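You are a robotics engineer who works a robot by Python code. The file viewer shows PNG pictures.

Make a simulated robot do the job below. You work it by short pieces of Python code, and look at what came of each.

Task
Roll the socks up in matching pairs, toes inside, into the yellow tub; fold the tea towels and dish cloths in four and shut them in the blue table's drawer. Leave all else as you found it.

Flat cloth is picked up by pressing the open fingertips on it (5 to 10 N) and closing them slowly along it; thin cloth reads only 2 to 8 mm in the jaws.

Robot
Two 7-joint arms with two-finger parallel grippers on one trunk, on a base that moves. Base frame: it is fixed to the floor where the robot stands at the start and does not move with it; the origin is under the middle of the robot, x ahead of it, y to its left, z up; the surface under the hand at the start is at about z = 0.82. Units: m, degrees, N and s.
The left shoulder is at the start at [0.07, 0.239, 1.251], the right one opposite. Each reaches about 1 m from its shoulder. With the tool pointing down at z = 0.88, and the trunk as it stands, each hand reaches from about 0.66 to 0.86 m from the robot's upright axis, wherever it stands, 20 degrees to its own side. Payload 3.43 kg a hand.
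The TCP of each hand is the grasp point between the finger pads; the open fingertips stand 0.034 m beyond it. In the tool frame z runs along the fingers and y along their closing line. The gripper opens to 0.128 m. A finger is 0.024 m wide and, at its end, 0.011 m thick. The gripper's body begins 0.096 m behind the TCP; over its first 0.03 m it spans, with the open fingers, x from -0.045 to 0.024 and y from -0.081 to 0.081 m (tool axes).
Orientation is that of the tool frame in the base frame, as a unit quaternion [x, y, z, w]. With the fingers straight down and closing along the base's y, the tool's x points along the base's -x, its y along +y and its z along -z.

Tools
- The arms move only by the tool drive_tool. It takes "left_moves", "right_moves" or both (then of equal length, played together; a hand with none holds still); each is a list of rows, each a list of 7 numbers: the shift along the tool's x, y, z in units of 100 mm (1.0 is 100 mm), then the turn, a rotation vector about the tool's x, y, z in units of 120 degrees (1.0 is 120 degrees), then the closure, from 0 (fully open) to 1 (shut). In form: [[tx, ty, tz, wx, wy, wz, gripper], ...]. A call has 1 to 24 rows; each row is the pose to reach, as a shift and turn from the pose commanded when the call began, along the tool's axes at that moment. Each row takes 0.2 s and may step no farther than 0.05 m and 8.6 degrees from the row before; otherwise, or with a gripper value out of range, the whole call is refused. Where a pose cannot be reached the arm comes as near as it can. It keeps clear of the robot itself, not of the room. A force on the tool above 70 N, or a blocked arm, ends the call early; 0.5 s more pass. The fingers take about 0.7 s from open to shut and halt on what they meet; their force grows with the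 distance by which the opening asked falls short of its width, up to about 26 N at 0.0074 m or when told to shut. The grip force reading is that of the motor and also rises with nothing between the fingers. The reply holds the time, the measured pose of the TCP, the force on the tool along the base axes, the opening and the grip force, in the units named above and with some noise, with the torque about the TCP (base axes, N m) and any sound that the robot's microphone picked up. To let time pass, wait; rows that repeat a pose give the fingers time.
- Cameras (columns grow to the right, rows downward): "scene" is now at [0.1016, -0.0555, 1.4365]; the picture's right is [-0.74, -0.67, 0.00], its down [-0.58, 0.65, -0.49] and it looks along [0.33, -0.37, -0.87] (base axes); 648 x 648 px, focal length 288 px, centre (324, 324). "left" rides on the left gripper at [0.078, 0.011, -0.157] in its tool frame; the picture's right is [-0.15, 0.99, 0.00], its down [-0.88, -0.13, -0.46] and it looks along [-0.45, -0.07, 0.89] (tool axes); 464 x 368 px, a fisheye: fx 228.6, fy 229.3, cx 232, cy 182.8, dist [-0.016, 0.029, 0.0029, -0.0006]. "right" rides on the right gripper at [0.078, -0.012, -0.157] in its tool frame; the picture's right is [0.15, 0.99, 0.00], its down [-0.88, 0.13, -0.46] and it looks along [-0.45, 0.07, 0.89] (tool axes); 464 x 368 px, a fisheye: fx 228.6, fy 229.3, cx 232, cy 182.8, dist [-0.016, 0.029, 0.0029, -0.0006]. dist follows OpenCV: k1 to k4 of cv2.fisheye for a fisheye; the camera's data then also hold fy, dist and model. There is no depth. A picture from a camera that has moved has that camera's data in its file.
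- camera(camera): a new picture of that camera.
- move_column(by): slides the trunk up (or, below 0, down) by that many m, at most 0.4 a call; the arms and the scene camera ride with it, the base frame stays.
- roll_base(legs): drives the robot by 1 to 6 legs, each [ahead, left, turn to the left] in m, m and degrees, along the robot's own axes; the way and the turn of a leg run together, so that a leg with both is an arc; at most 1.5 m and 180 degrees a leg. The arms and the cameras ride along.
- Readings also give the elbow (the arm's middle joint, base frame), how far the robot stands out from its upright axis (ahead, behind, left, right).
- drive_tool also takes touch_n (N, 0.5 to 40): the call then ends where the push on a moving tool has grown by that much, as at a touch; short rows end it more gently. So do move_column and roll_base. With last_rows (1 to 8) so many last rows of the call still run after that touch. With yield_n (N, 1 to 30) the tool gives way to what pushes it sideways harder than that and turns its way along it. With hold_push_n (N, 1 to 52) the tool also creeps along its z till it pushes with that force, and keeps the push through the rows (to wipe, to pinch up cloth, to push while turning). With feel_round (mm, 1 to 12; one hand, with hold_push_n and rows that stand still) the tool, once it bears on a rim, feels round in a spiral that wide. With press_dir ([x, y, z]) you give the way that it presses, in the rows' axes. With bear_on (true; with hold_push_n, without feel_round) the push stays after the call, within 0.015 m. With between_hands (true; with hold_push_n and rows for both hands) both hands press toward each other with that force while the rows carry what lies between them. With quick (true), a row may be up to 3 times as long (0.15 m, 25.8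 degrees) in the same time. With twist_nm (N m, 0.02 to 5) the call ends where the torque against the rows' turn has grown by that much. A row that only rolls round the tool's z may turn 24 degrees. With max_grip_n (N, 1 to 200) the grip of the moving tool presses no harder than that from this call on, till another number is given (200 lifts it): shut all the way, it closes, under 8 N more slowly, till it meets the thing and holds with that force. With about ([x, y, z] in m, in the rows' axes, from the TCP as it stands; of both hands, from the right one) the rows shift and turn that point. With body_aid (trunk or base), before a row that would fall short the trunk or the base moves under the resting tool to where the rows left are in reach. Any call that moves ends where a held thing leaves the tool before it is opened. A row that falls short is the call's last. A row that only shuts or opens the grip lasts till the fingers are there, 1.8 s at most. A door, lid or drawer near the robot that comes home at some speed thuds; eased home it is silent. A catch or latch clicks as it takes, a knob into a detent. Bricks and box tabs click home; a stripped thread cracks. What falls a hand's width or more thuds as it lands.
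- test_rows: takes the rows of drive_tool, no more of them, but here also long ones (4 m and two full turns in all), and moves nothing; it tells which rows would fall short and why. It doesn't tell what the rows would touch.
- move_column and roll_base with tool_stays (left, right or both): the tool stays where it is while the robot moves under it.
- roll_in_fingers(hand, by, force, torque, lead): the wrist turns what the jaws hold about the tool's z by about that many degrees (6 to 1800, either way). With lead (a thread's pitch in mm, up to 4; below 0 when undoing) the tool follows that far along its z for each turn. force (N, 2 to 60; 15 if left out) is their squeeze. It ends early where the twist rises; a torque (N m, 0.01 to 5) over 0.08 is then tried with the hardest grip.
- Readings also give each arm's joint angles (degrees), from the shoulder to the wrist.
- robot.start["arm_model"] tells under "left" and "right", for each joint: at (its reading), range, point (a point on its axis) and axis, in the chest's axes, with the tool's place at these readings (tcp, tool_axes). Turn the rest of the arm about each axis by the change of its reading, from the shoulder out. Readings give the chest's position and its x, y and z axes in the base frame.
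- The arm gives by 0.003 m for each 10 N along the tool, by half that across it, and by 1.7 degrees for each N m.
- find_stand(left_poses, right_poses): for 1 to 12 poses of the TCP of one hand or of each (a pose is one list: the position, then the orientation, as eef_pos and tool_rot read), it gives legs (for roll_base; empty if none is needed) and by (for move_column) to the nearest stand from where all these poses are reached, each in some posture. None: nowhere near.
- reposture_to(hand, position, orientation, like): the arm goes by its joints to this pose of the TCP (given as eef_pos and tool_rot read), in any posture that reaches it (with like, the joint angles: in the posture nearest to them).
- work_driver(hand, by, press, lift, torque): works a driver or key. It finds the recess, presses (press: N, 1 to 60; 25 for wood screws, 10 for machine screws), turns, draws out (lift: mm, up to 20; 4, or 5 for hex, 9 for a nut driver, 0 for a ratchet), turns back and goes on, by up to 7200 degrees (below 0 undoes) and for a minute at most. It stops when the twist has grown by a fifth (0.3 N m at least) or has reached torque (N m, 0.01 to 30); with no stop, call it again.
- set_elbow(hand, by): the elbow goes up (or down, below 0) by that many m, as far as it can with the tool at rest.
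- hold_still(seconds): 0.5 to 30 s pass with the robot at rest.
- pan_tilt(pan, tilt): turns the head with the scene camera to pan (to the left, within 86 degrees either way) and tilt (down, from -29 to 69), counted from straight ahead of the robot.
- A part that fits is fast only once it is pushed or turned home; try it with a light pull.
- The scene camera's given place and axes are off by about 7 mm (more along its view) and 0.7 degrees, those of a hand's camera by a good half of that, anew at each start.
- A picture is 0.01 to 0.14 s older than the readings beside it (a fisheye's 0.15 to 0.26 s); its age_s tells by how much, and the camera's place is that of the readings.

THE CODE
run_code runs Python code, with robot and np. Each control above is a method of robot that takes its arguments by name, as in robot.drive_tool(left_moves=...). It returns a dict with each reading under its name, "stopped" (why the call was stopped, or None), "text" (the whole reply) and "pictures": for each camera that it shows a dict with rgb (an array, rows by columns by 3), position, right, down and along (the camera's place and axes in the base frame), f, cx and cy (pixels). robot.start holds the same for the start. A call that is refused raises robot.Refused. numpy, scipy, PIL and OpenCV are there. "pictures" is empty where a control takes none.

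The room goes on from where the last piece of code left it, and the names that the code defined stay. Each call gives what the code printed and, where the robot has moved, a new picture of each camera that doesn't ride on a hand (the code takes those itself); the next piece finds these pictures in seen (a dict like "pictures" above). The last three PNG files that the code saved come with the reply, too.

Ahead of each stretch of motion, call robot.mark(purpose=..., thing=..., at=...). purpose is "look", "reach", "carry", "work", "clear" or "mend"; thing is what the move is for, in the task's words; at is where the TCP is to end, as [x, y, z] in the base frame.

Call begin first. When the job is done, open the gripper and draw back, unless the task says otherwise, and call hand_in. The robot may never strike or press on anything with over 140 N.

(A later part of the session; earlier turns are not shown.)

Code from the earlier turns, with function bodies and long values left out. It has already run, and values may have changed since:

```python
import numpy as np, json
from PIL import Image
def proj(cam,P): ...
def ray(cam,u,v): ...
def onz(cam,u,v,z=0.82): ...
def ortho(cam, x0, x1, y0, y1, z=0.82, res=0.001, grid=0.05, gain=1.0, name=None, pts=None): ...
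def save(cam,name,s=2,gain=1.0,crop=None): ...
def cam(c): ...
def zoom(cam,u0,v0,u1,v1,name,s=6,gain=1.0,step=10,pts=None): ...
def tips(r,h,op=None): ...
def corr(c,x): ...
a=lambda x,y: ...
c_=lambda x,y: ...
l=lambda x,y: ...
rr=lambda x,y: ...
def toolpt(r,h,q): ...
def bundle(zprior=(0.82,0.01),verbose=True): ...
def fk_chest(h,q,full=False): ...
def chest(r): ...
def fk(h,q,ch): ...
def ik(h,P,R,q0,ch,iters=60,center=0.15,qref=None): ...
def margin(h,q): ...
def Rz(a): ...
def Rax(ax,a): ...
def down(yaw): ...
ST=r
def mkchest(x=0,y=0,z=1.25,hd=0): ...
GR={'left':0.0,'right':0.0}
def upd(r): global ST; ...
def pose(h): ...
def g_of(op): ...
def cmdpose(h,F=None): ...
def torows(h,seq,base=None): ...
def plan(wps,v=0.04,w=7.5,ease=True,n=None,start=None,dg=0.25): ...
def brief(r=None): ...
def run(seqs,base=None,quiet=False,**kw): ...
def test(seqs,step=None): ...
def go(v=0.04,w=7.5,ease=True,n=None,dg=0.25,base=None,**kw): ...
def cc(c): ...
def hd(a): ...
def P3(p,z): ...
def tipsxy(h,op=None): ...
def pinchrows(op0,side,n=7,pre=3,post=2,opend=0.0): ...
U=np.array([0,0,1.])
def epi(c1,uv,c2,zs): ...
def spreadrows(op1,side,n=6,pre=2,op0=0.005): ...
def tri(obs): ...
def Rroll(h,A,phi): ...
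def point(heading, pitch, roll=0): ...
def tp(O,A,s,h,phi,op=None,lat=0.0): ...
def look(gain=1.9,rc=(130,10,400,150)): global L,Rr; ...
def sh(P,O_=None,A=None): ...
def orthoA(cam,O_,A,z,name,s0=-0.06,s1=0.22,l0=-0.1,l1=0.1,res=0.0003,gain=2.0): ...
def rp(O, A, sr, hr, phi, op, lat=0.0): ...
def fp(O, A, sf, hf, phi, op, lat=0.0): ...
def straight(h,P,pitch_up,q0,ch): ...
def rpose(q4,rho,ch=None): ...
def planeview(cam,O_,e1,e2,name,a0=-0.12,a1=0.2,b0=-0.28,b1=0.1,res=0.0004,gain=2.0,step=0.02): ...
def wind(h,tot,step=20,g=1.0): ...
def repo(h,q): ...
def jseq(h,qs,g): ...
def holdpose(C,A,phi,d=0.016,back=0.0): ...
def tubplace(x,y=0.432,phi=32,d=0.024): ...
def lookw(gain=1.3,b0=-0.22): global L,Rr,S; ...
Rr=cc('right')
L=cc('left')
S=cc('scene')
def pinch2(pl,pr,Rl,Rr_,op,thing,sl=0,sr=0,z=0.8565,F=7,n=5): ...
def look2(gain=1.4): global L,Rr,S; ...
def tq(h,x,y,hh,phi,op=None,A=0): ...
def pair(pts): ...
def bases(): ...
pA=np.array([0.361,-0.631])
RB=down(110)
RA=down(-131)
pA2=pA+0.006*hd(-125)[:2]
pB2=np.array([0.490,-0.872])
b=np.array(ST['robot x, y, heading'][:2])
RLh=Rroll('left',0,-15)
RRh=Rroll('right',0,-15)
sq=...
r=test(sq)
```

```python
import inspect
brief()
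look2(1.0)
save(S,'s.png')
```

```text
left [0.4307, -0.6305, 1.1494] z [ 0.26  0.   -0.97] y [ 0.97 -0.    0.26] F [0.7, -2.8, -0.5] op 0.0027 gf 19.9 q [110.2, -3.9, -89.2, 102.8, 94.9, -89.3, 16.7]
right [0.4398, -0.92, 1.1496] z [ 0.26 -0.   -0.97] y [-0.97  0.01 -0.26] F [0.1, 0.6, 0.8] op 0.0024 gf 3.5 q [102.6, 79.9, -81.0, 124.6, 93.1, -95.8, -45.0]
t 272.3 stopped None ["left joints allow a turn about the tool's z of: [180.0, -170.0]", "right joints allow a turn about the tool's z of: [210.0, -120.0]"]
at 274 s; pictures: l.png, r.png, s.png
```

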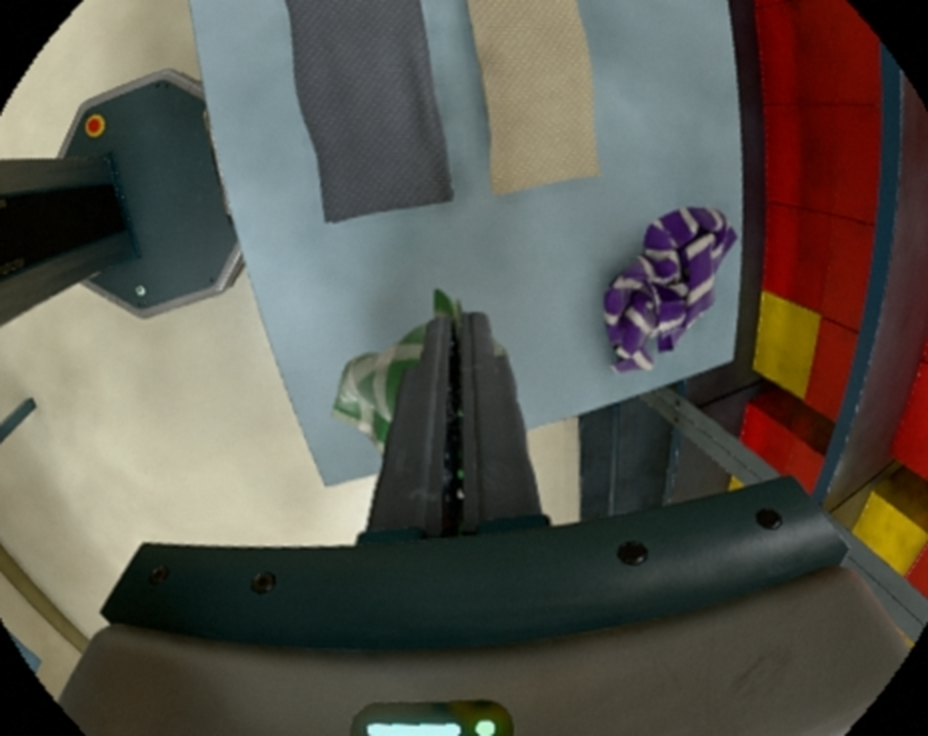

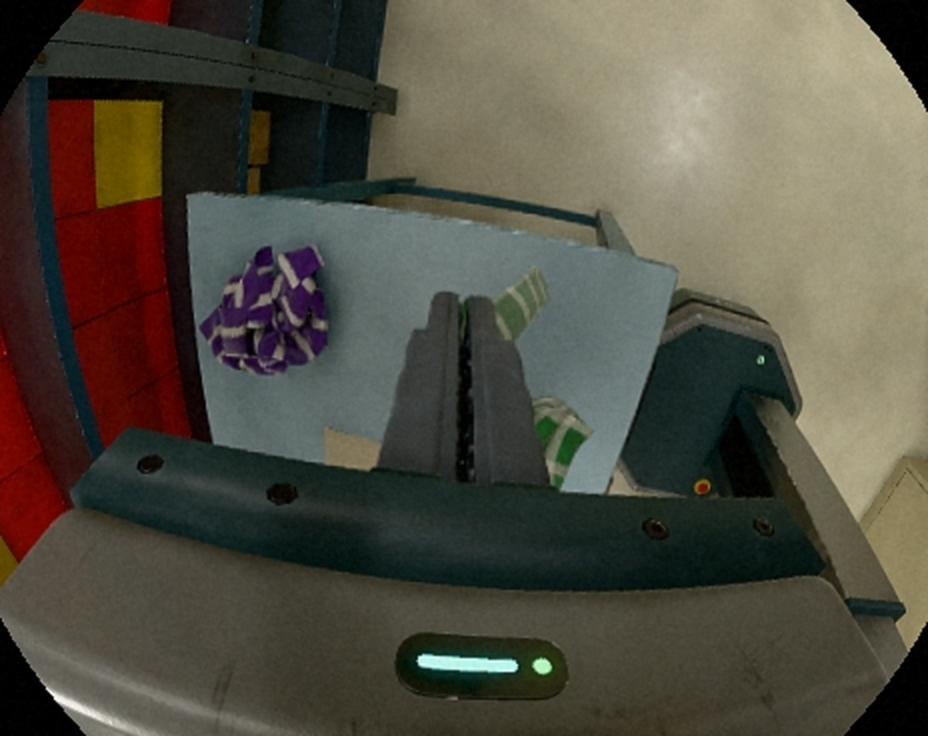

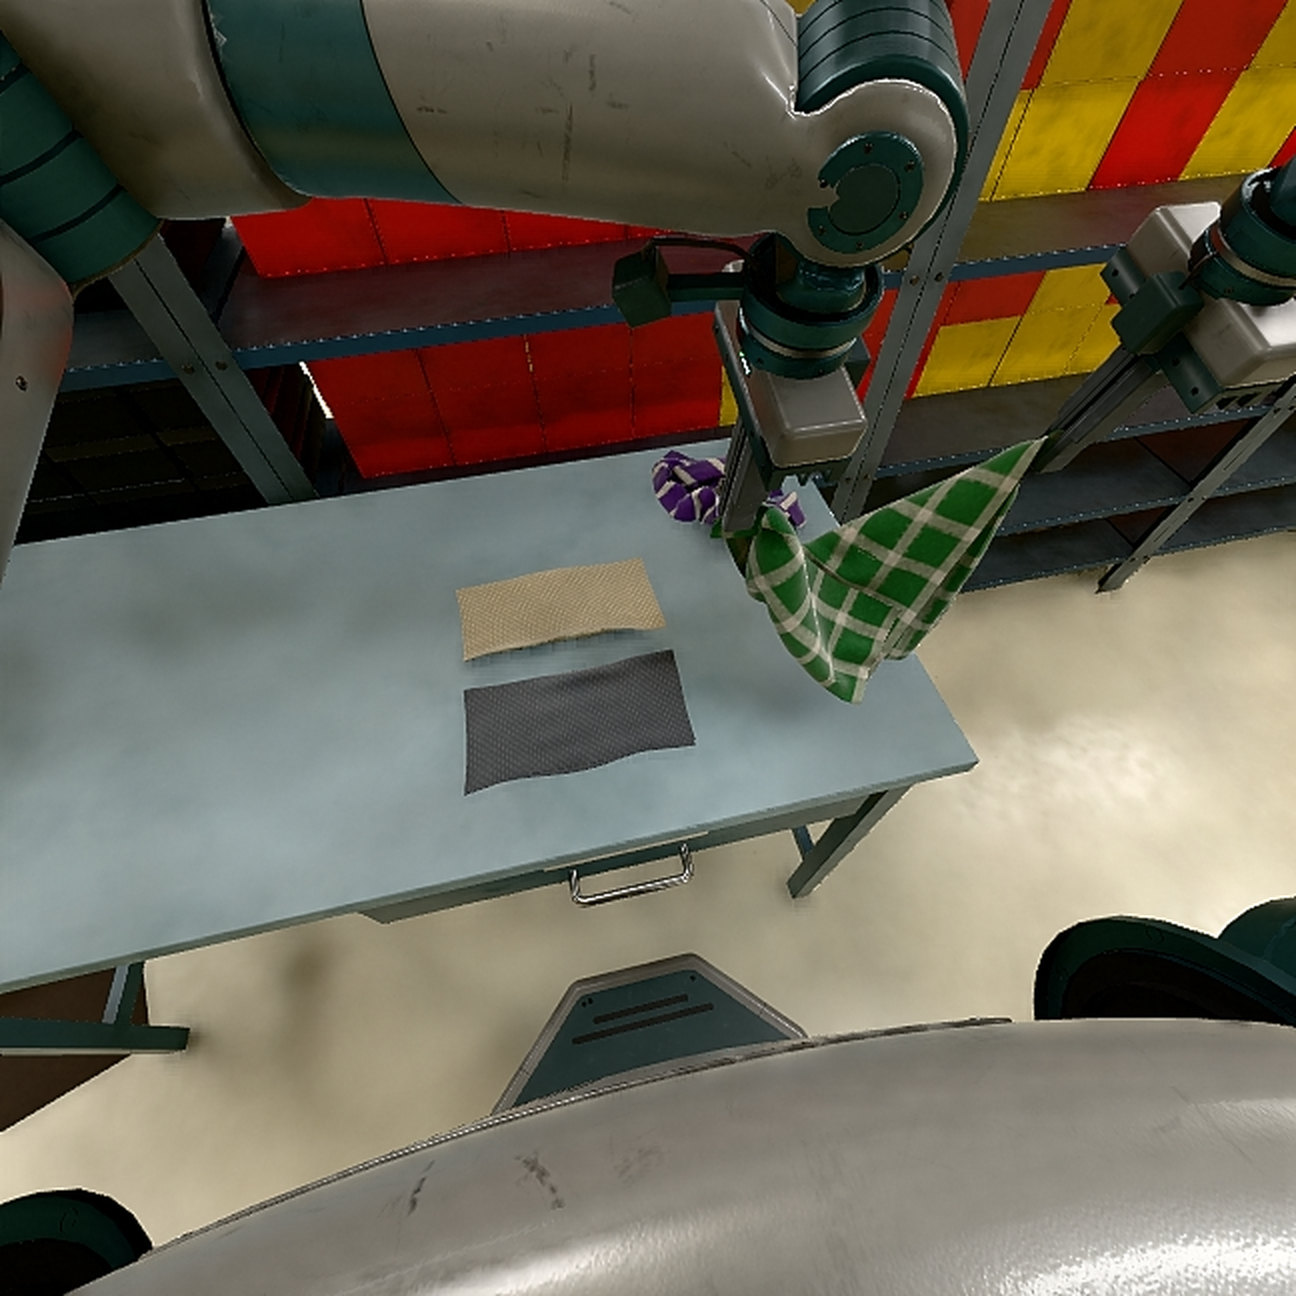

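```python
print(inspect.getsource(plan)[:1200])
for h in sq: print(h,len(sq[h]),sq[h][0][0],sq[h][-1][0],sq[h][-1][2])
robot.mark(purpose="carry", thing="green tea towel", at=[float(a) for a in sq['left'][-1][0]])
r=run(sq)
look2(1.2); save(S,'s.png')
```

```text
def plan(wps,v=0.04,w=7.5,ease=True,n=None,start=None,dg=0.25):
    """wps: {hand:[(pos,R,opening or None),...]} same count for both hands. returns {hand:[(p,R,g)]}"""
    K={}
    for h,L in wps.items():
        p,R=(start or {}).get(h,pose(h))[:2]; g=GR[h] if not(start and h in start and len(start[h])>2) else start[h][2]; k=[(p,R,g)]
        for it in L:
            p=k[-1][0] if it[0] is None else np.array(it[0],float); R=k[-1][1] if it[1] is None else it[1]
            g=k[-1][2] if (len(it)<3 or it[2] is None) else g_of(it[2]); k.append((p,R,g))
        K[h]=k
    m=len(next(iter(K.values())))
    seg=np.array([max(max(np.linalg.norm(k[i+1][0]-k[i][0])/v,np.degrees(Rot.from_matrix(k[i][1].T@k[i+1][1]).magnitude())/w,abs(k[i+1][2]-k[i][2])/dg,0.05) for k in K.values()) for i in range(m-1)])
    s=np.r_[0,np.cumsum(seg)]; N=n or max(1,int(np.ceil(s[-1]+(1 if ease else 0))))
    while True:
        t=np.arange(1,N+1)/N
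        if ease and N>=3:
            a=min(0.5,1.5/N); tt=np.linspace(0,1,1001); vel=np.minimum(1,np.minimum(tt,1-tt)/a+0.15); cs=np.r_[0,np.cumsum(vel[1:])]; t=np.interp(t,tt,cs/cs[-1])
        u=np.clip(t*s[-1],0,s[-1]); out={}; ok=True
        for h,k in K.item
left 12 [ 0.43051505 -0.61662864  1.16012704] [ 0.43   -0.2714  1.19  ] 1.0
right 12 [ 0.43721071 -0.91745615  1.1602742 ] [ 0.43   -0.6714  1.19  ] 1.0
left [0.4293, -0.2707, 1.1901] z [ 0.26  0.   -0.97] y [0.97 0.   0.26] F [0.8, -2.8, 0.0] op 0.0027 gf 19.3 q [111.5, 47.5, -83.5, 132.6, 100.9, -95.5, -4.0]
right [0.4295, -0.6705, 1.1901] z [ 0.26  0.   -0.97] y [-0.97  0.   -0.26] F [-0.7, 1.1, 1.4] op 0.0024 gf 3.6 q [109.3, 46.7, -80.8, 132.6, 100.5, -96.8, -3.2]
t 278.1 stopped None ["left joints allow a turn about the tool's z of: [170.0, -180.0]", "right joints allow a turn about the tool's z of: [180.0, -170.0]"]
at 278 s; pictures: scene, l.png, r.png, s.png
```

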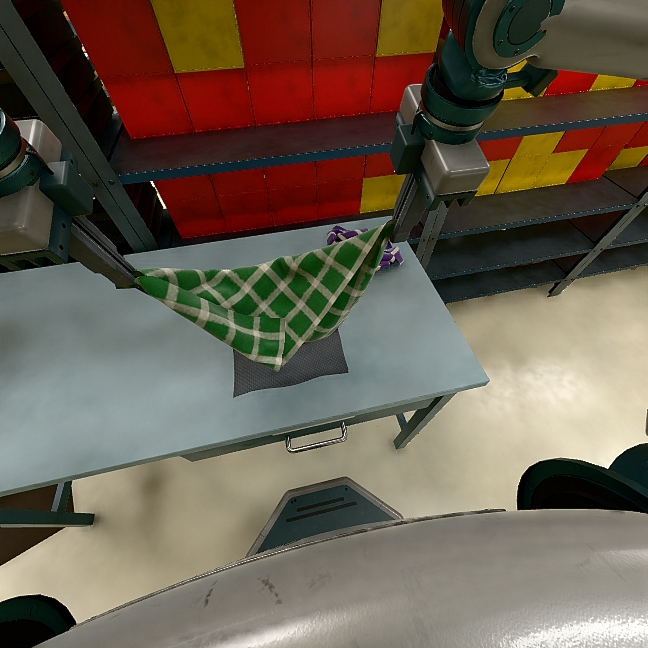

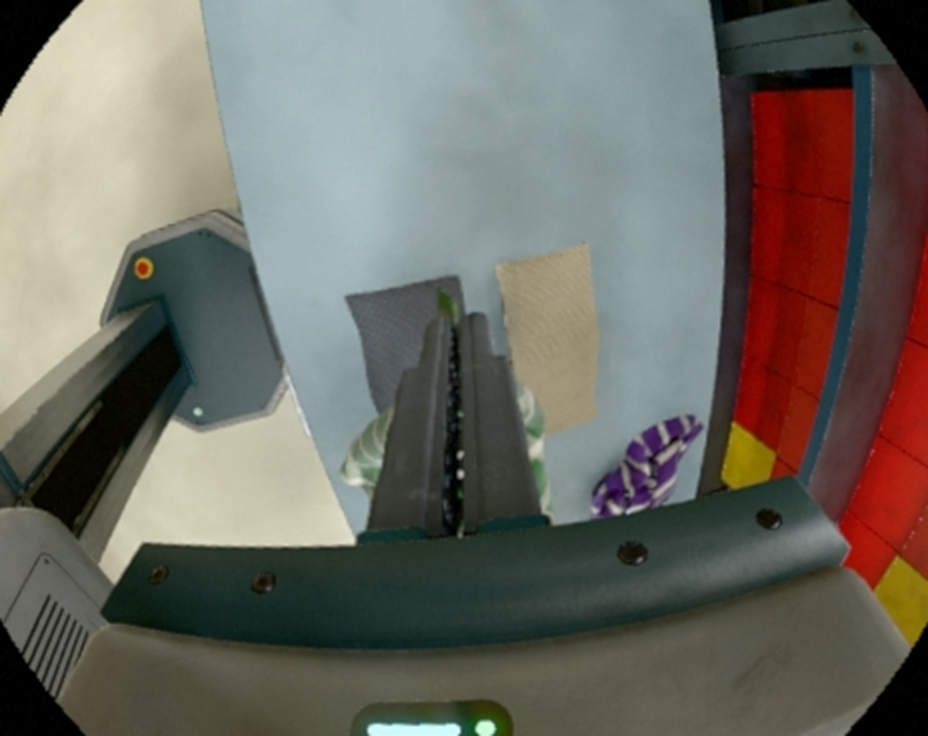

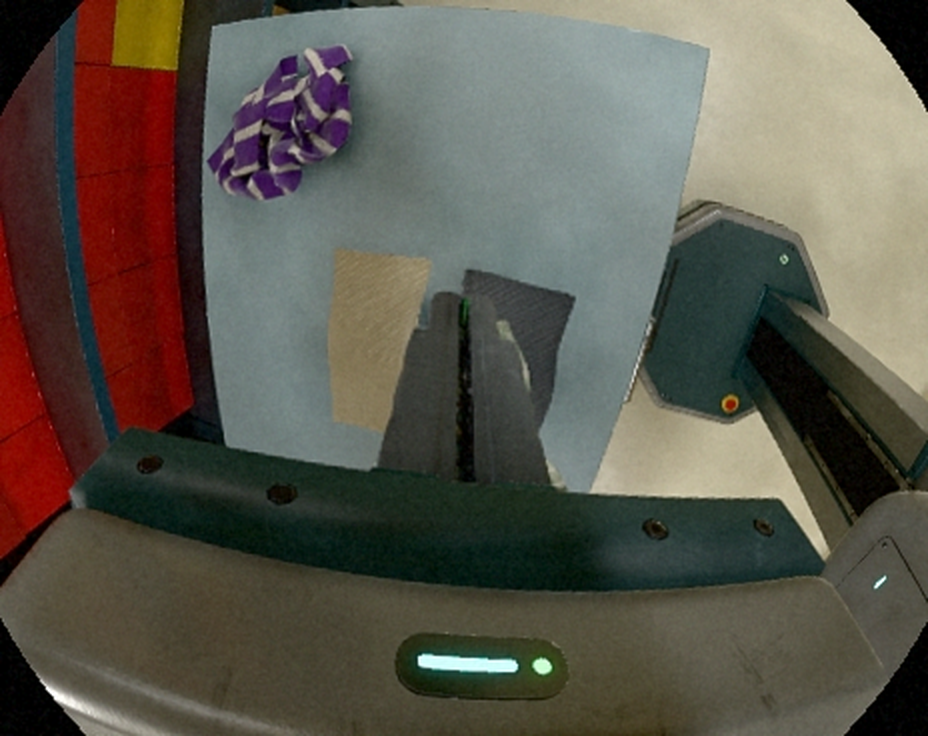

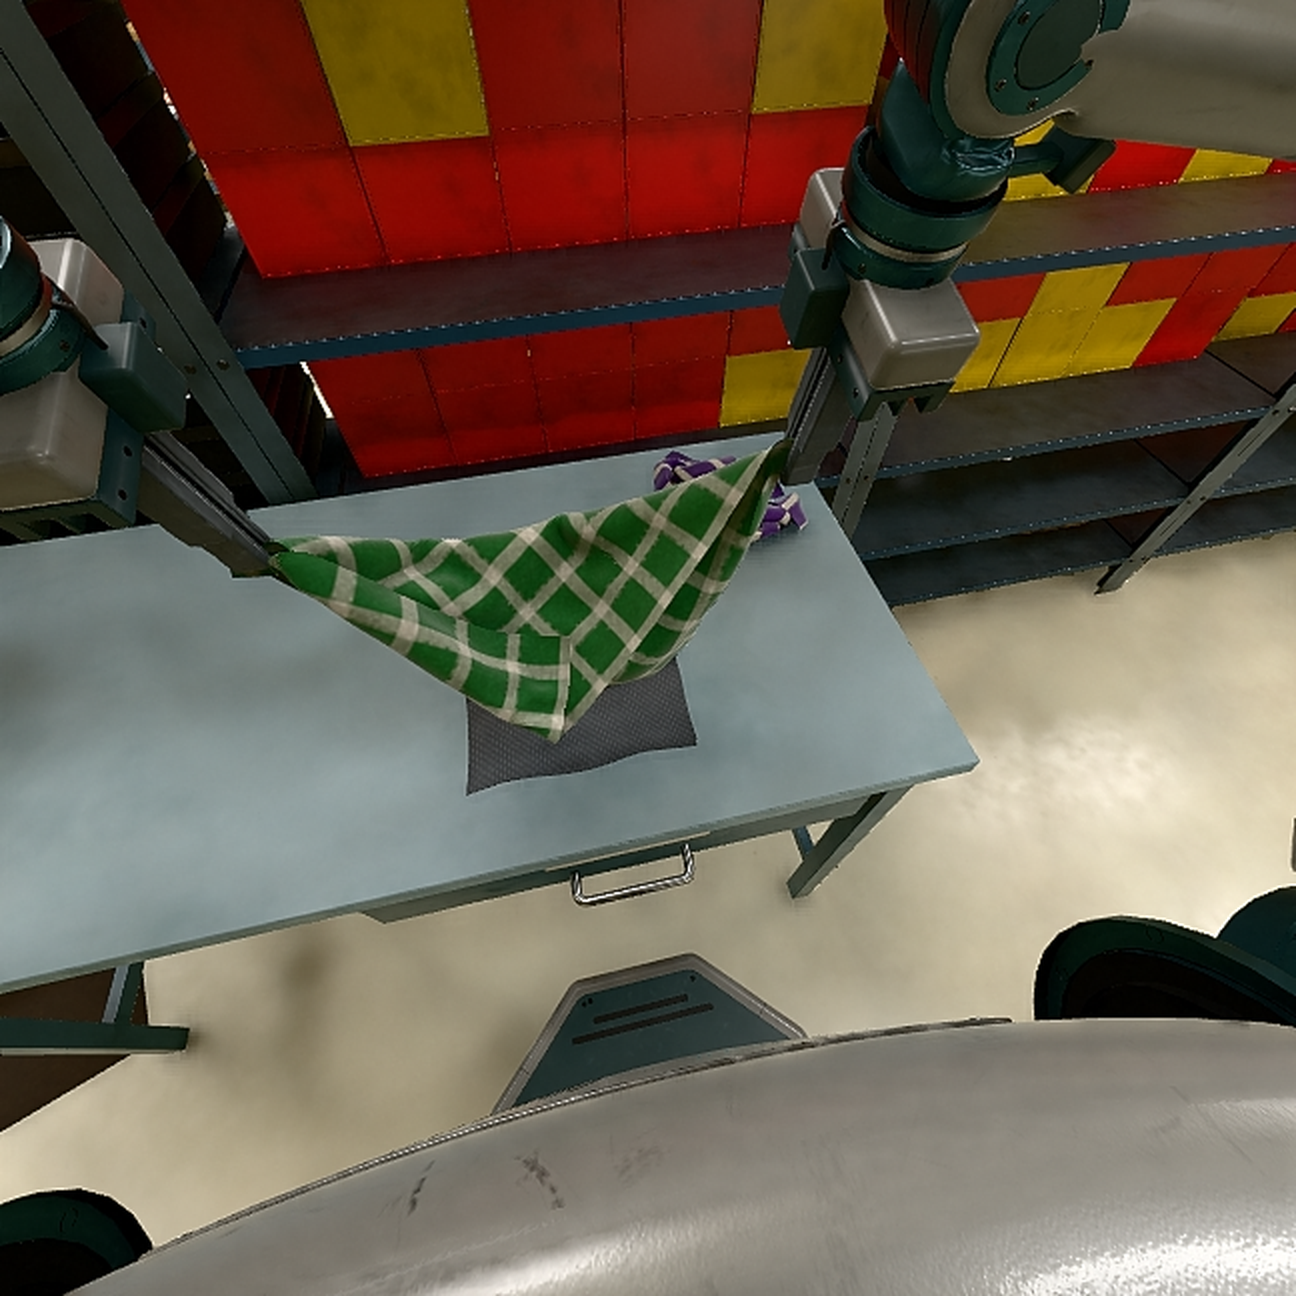

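```python
zoom(S,120,200,420,390,'z.png',s=4,gain=1.3,step=20)
planeview(S,np.array([0.44,-0.47,1.15]),np.array([0,-1.,0]),U,'p.png',a0=-0.26,a1=0.26,b0=-0.35,b1=0.06,res=0.0005,gain=1.3,step=0.04)
# handle triangulation data kept for later
SH=S; LH=L; RH=Rr
```

```text
at 278 s; pictures: z.png, p.png
```

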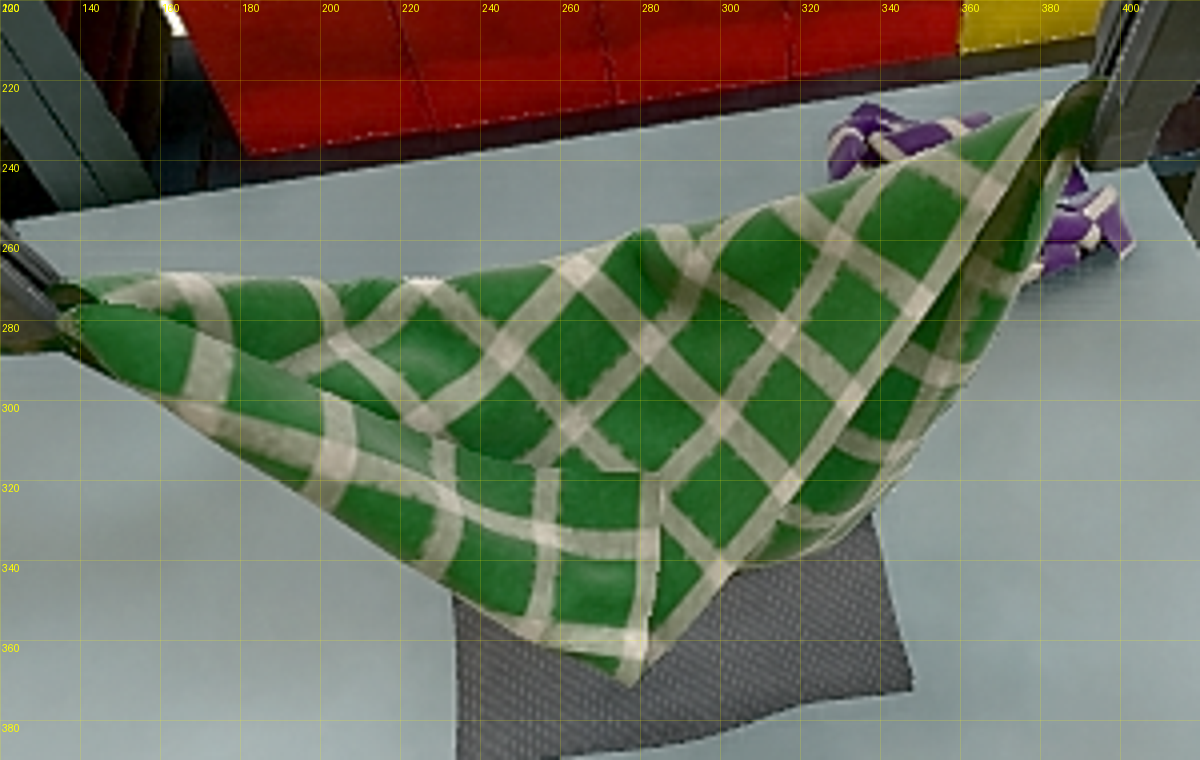

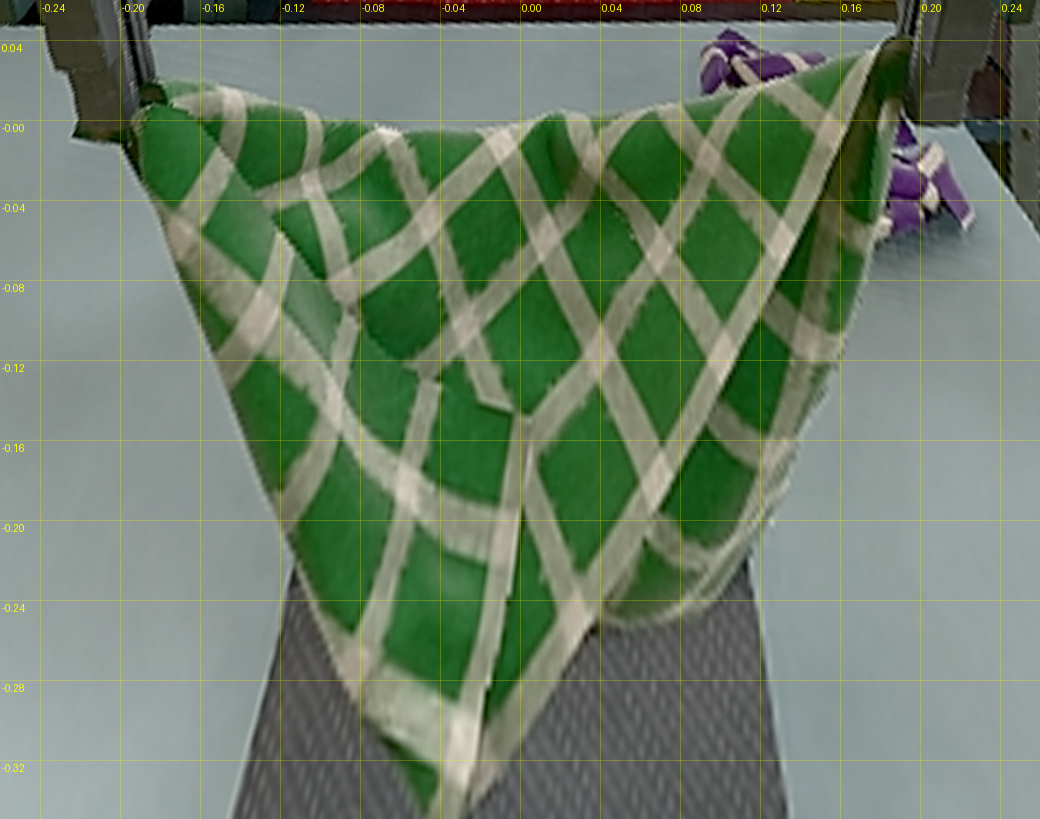

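```python
zoom(L,150,170,300,290,'z.png',s=7,gain=1.2,step=10)
zoom(Rr,200,130,310,260,'z2.png',s=7,gain=1.4,step=10)
for nm,uv in [('C',(283,318.5)),('E',(277,371))]:
    print(nm,tri([(S,uv),(L,(171,237))]))
```

```text
C (array([ 0.36732566, -0.44521599,  1.04936319]), [array([-14.3,  20.2]), array([19. , 15.9])])
E (array([ 0.33588531, -0.44677497,  0.99104143]), [array([ 0., -0.]), array([-0., -0.])])
at 278 s; pictures: z.png, z2.png
```

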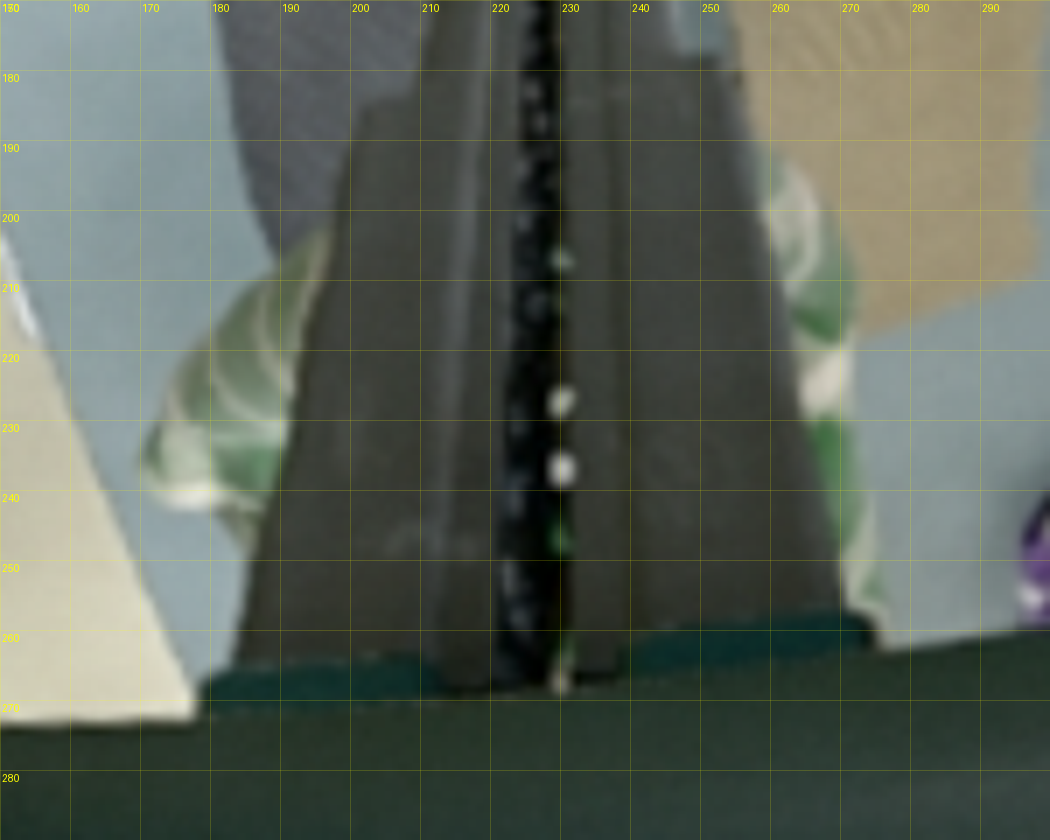

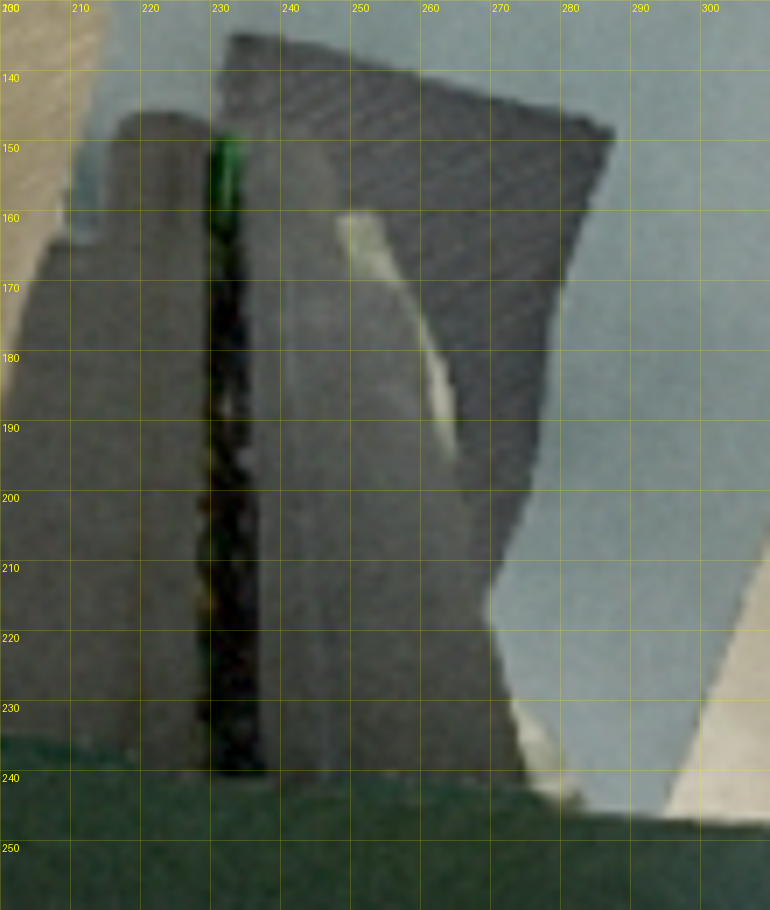

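```python
for uv in [(302,342),(320,340),(335,335),(345,320),(360,298)]:
    for ur in [(249,160),(255,162),(262,180)]:
        p,e=tri([(S,uv),(Rr,ur)]); print(uv,ur,np.round(p,3),np.round(np.linalg.norm(e[0]),1))
zoom(S,270,220,410,380,'z.png',s=7,gain=1.8,step=20)
```

```text
(302, 342) (249, 160) [ 0.477 -0.521  0.813] 8.7
(302, 342) (255, 162) [ 0.462 -0.524  0.833] 10.7
(302, 342) (262, 180) [ 0.429 -0.516  0.893] 8.8
(320, 340) (249, 160) [ 0.462 -0.551  0.853] 2.3
(320, 340) (255, 162) [ 0.449 -0.553  0.869] 4.2
(320, 340) (262, 180) [ 0.419 -0.544  0.923] 2.4
(335, 335) (249, 160) [ 0.449 -0.577  0.898] 2.1
(335, 335) (255, 162) [ 0.438 -0.577  0.91 ] 0.2
(335, 335) (262, 180) [ 0.412 -0.567  0.957] 2.0
(345, 320) (249, 160) [ 0.444 -0.598  0.956] 1.3
(345, 320) (255, 162) [ 0.434 -0.598  0.965] 0.4
(345, 320) (262, 180) [ 0.411 -0.587  1.003] 1.3
(360, 298) (249, 160) [ 0.437 -0.624  1.027] 0.3
(360, 298) (255, 162) [ 0.429 -0.623  1.034] 1.2
(360, 298) (262, 180) [ 0.41  -0.613  1.061] 0.2
at 278 s; pictures: z.png
```

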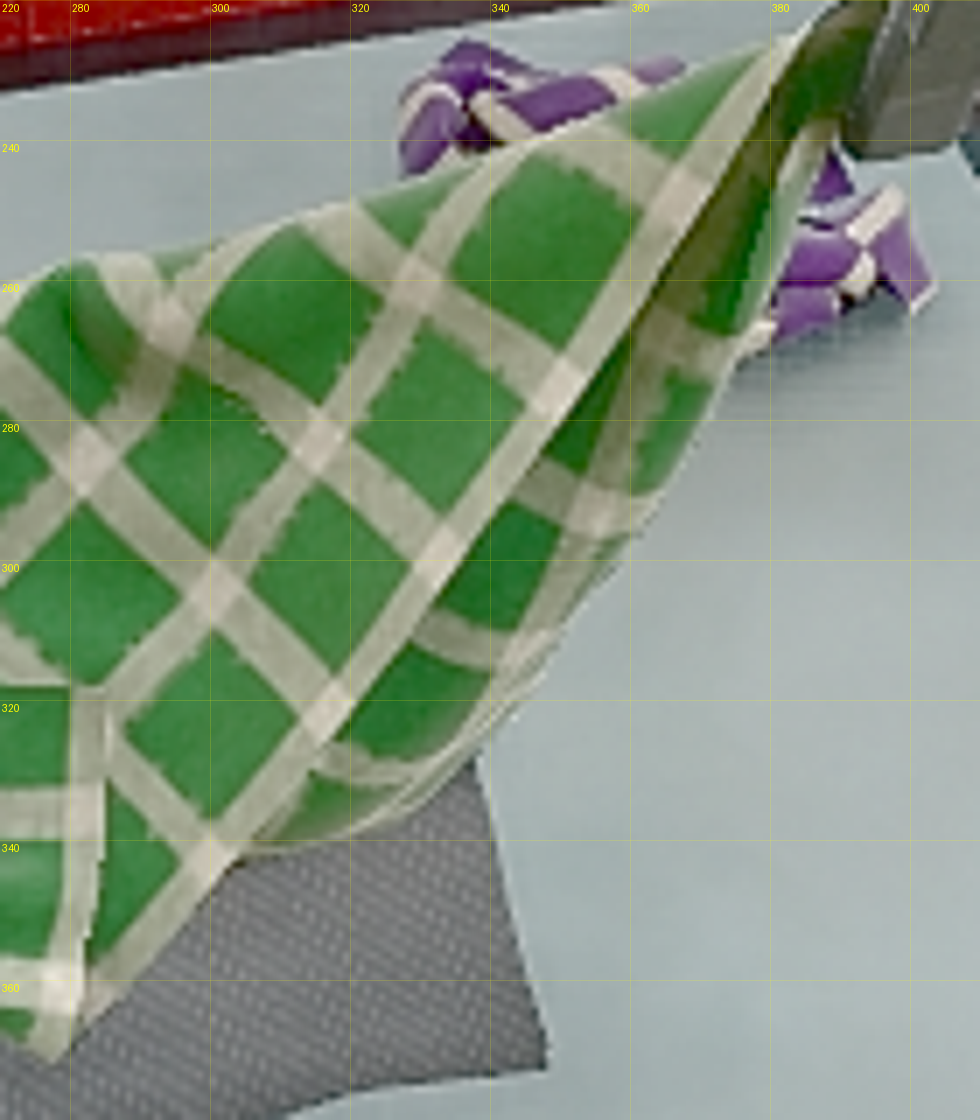

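```python
robot.mark(purpose="carry", thing="green tea towel", at=[0.39,0.18,1.19])
r=upd(robot.roll_base(legs=[[-0.035,0.45,0]])); brief()
print([ (k,r[k]) for k in r if 'base' in k or 'chest' in k])
look2(1.2); save(S,'s.png')
```

```text
left [0.3952, 0.1841, 1.19] z [ 0.26  0.   -0.97] y [ 0.97 -0.    0.26] F [0.9, -2.0, 0.6] op 0.0027 gf 19.5 q [111.5, 47.5, -83.5, 132.7, 100.9, -95.4, -4.0]
right [0.3944, -0.216, 1.1906] z [ 0.26  0.   -0.97] y [-0.97  0.   -0.26] F [-0.6, 0.8, 0.9] op 0.0024 gf 3.7 q [109.4, 46.7, -80.8, 132.7, 100.5, -96.8, -3.2]
t 281.7 stopped None []
[('chest position', [-0.0706, -0.0172, 1.2512]), ('chest axes', [[1.0, -0.0027, -0.0034], [0.0027, 1.0, -0.0008], [0.0034, 0.0008, 1.0]])]
at 282 s; pictures: scene, l.png, r.png, s.png
```

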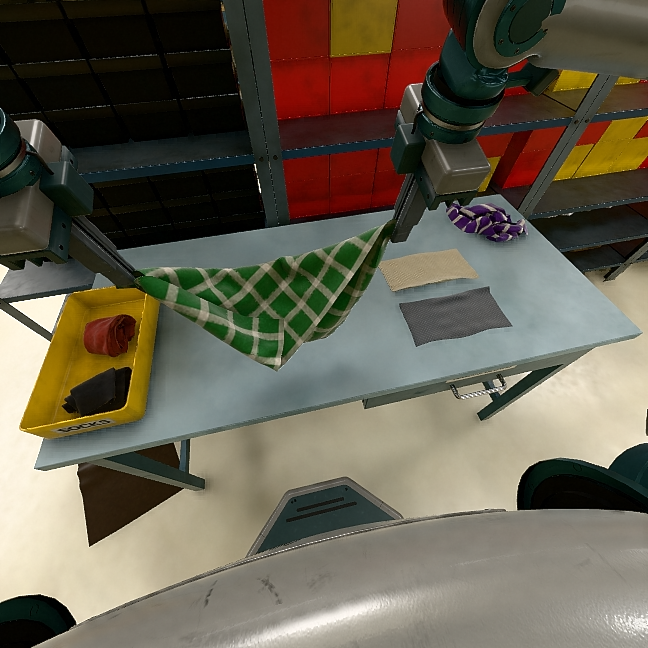

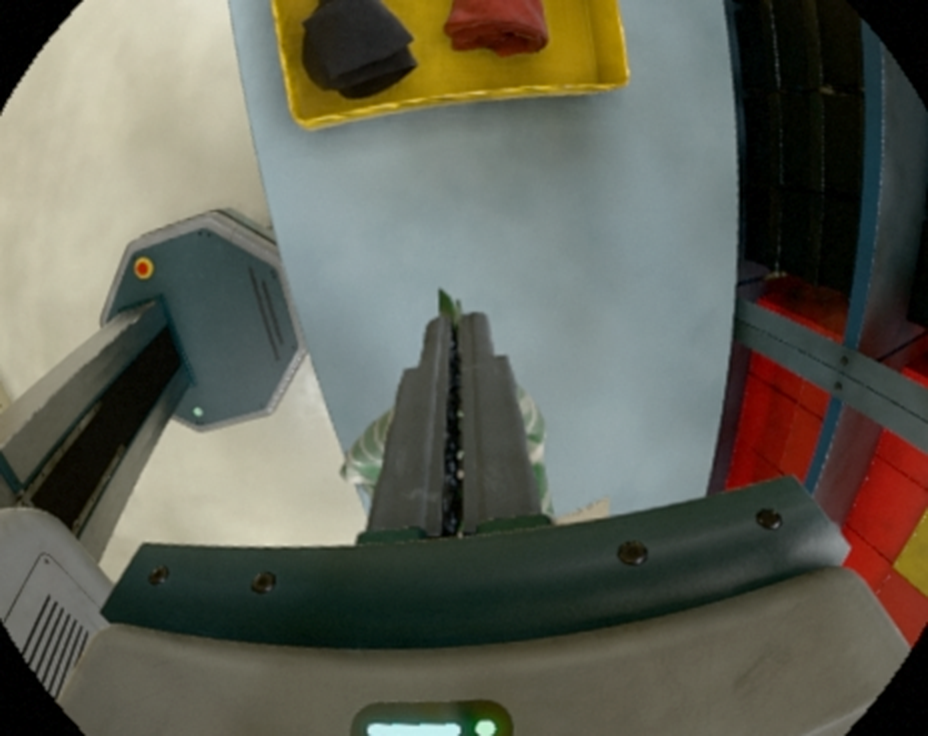

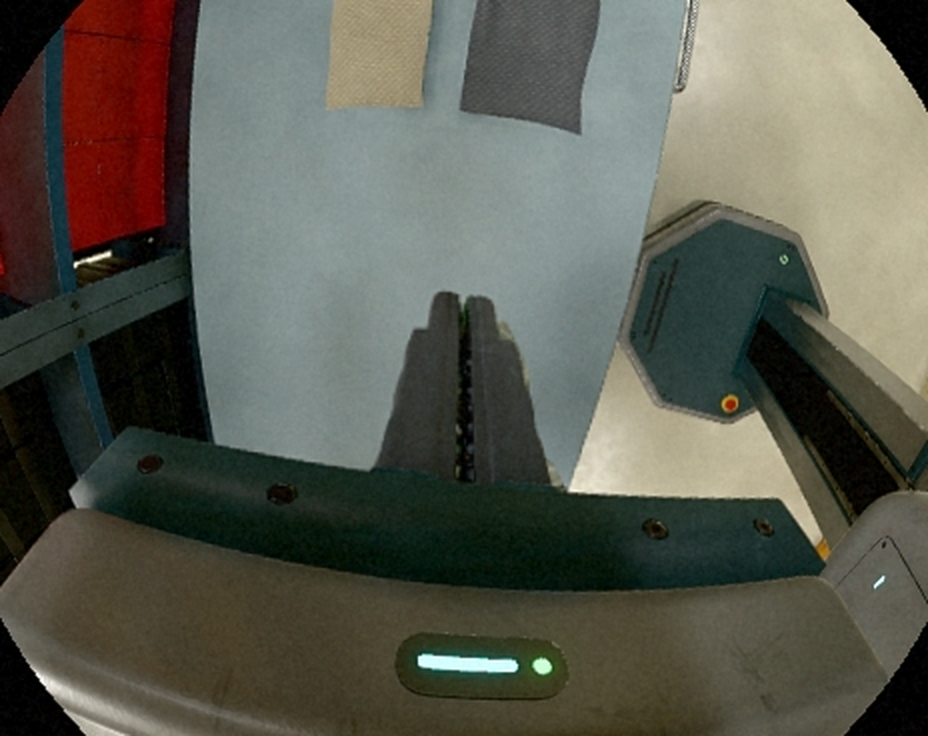

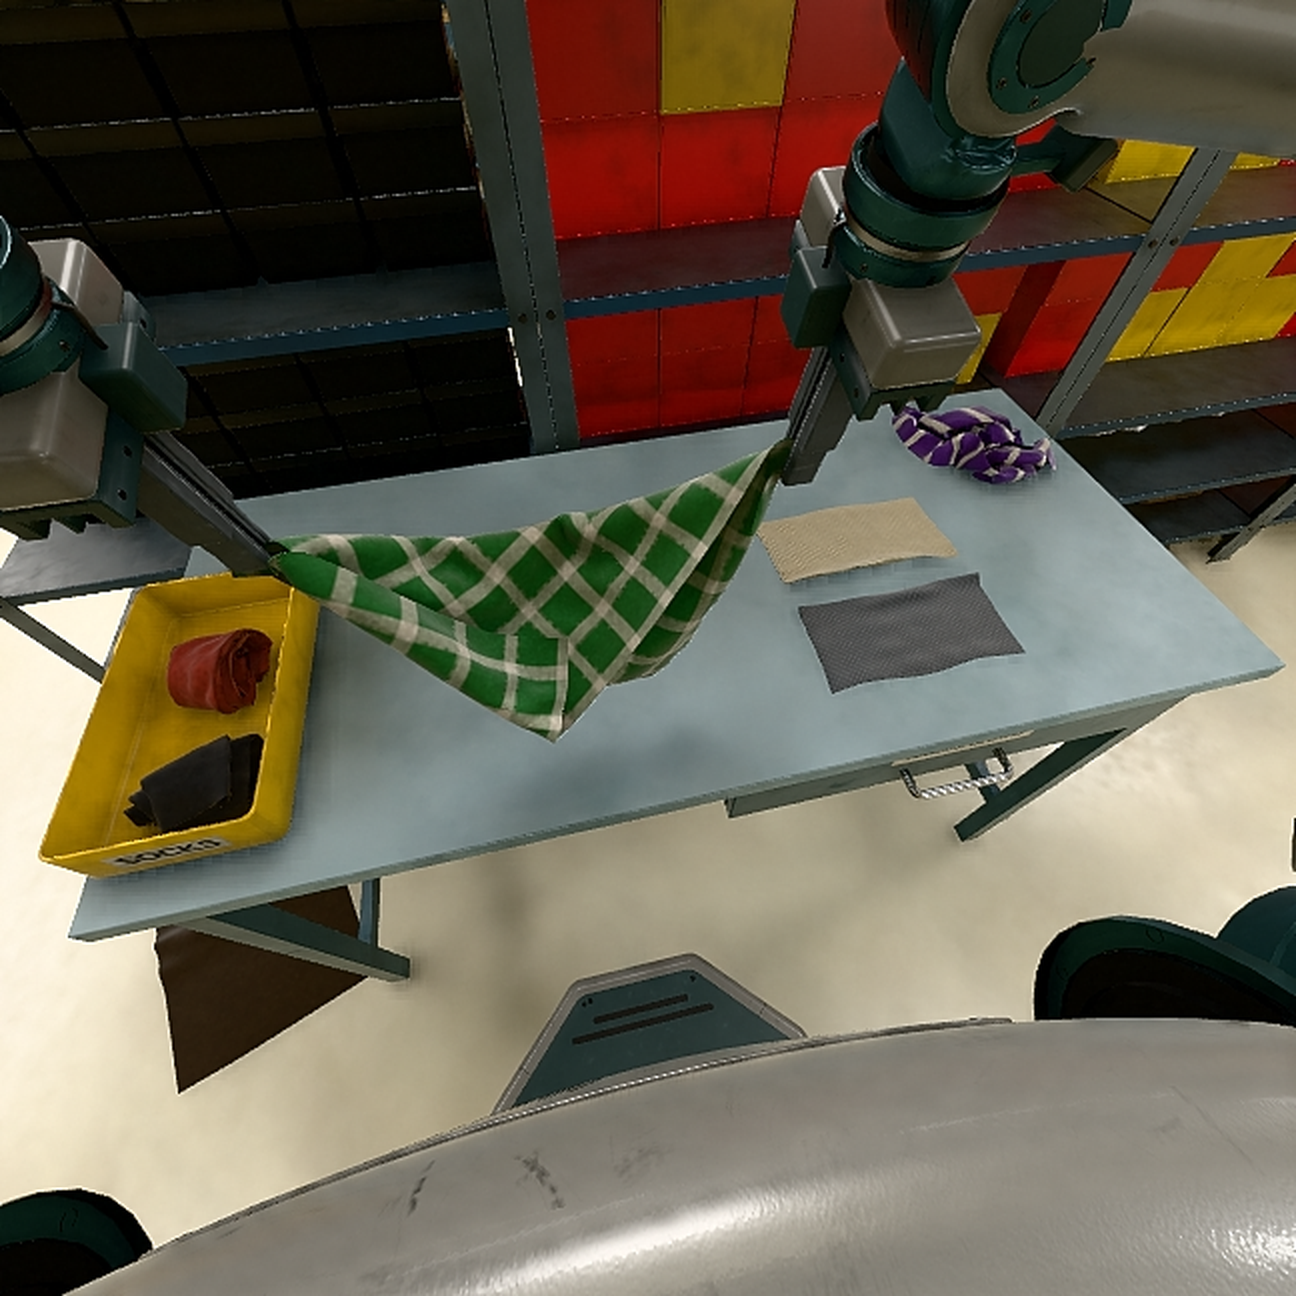

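```python
zoom(S,40,420,240,570,'z.png',s=5,gain=2.2,step=0)
zoom(S,10,270,180,450,'z2.png',s=5,gain=1.8,step=0)
for uv in [(78,465),(90,546),(182,488),(174,443)]: print(np.round(onz(S,uv[0],uv[1],0.0),3))
Image.fromarray(robot.start['pictures']['scene']['rgb']).save('st.png')
```

```text
[0.535 1.046 0.   ]
[0.203 0.919 0.   ]
[0.336 0.569 0.   ]
[0.539 0.619 0.   ]
at 282 s; pictures: z.png, z2.png, st.png
```

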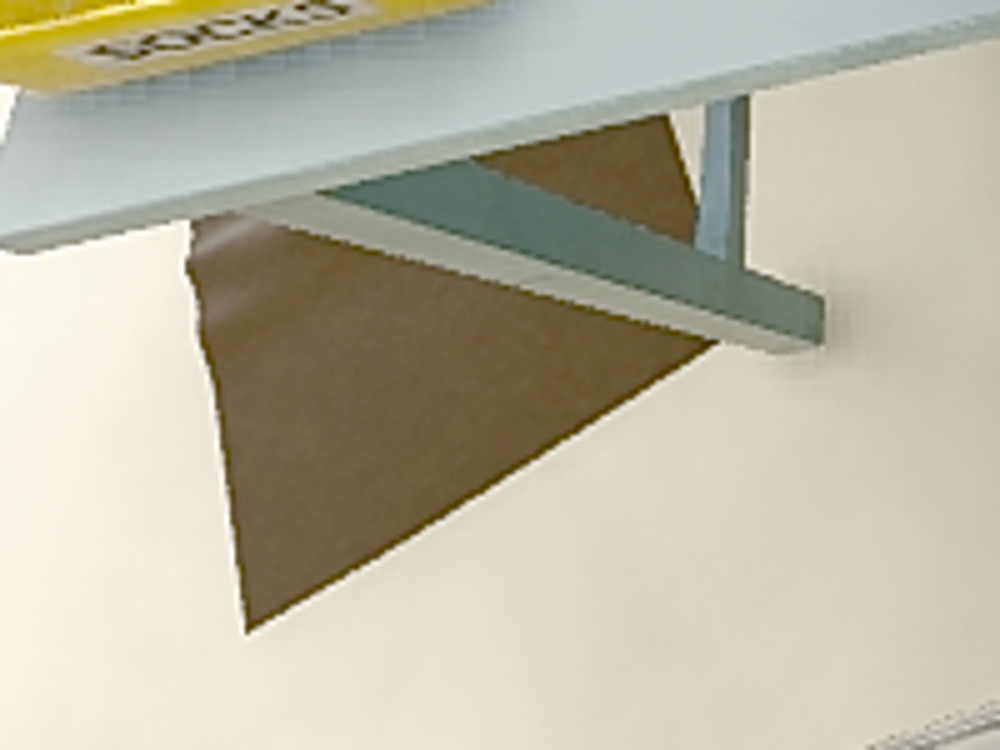

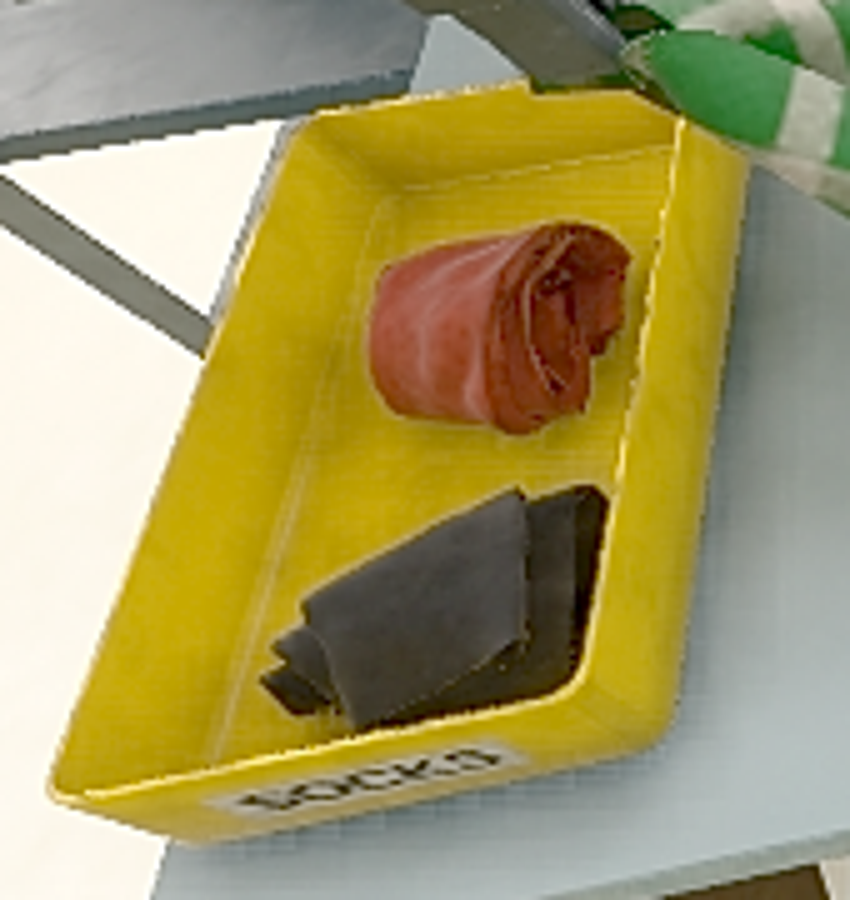

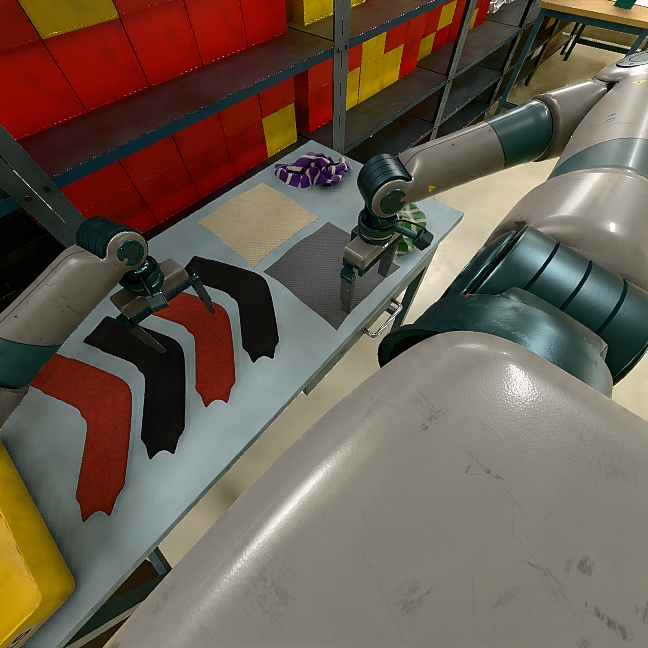

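```python
YL,YR=0.205,-0.23
pts=[(0.58,0.315,-22,None),(0.68,0.275,-25,None),(0.665,0.22,-25,None),(0.56,0.125,-28,None),(0.42,0.05,-30,None)]
sq=plan(pair(pts),v=0.035)
r=test(sq)
if 'fall short' not in r['text']:
    robot.mark(purpose="work", thing="green tea towel", at=[float(a) for a in sq['left'][-1][0]])
    run(sq); look2(1.2); ortho(S,0.28,0.85,-0.35,0.35,res=0.0007,name='o.png',gain=1.2)
```

```text
20 rows: every row is in reach
left [0.4027, 0.2036, 0.9002] z [ 0.5  -0.01 -0.87] y [0.87 0.   0.5 ] F [1.1, -4.0, -0.1] op 0.0027 gf 19.7 q [74.2, 51.8, -103.4, 142.3, 33.3, -85.0, 7.0]
right [0.403, -0.2305, 0.9004] z [ 0.49  0.   -0.87] y [-0.87  0.   -0.49] F [-0.3, 2.0, 1.2] op 0.0024 gf 3.8 q [71.9, 49.9, -100.3, 141.9, 33.9, -87.3, 6.3]
t 287.4 stopped None ["left joints allow a turn about the tool's z of: [210.0, -220.0]", "right joints allow a turn about the tool's z of: [220.0, -210.0]"]
at 287 s; pictures: scene, l.png, r.png, o.png
```

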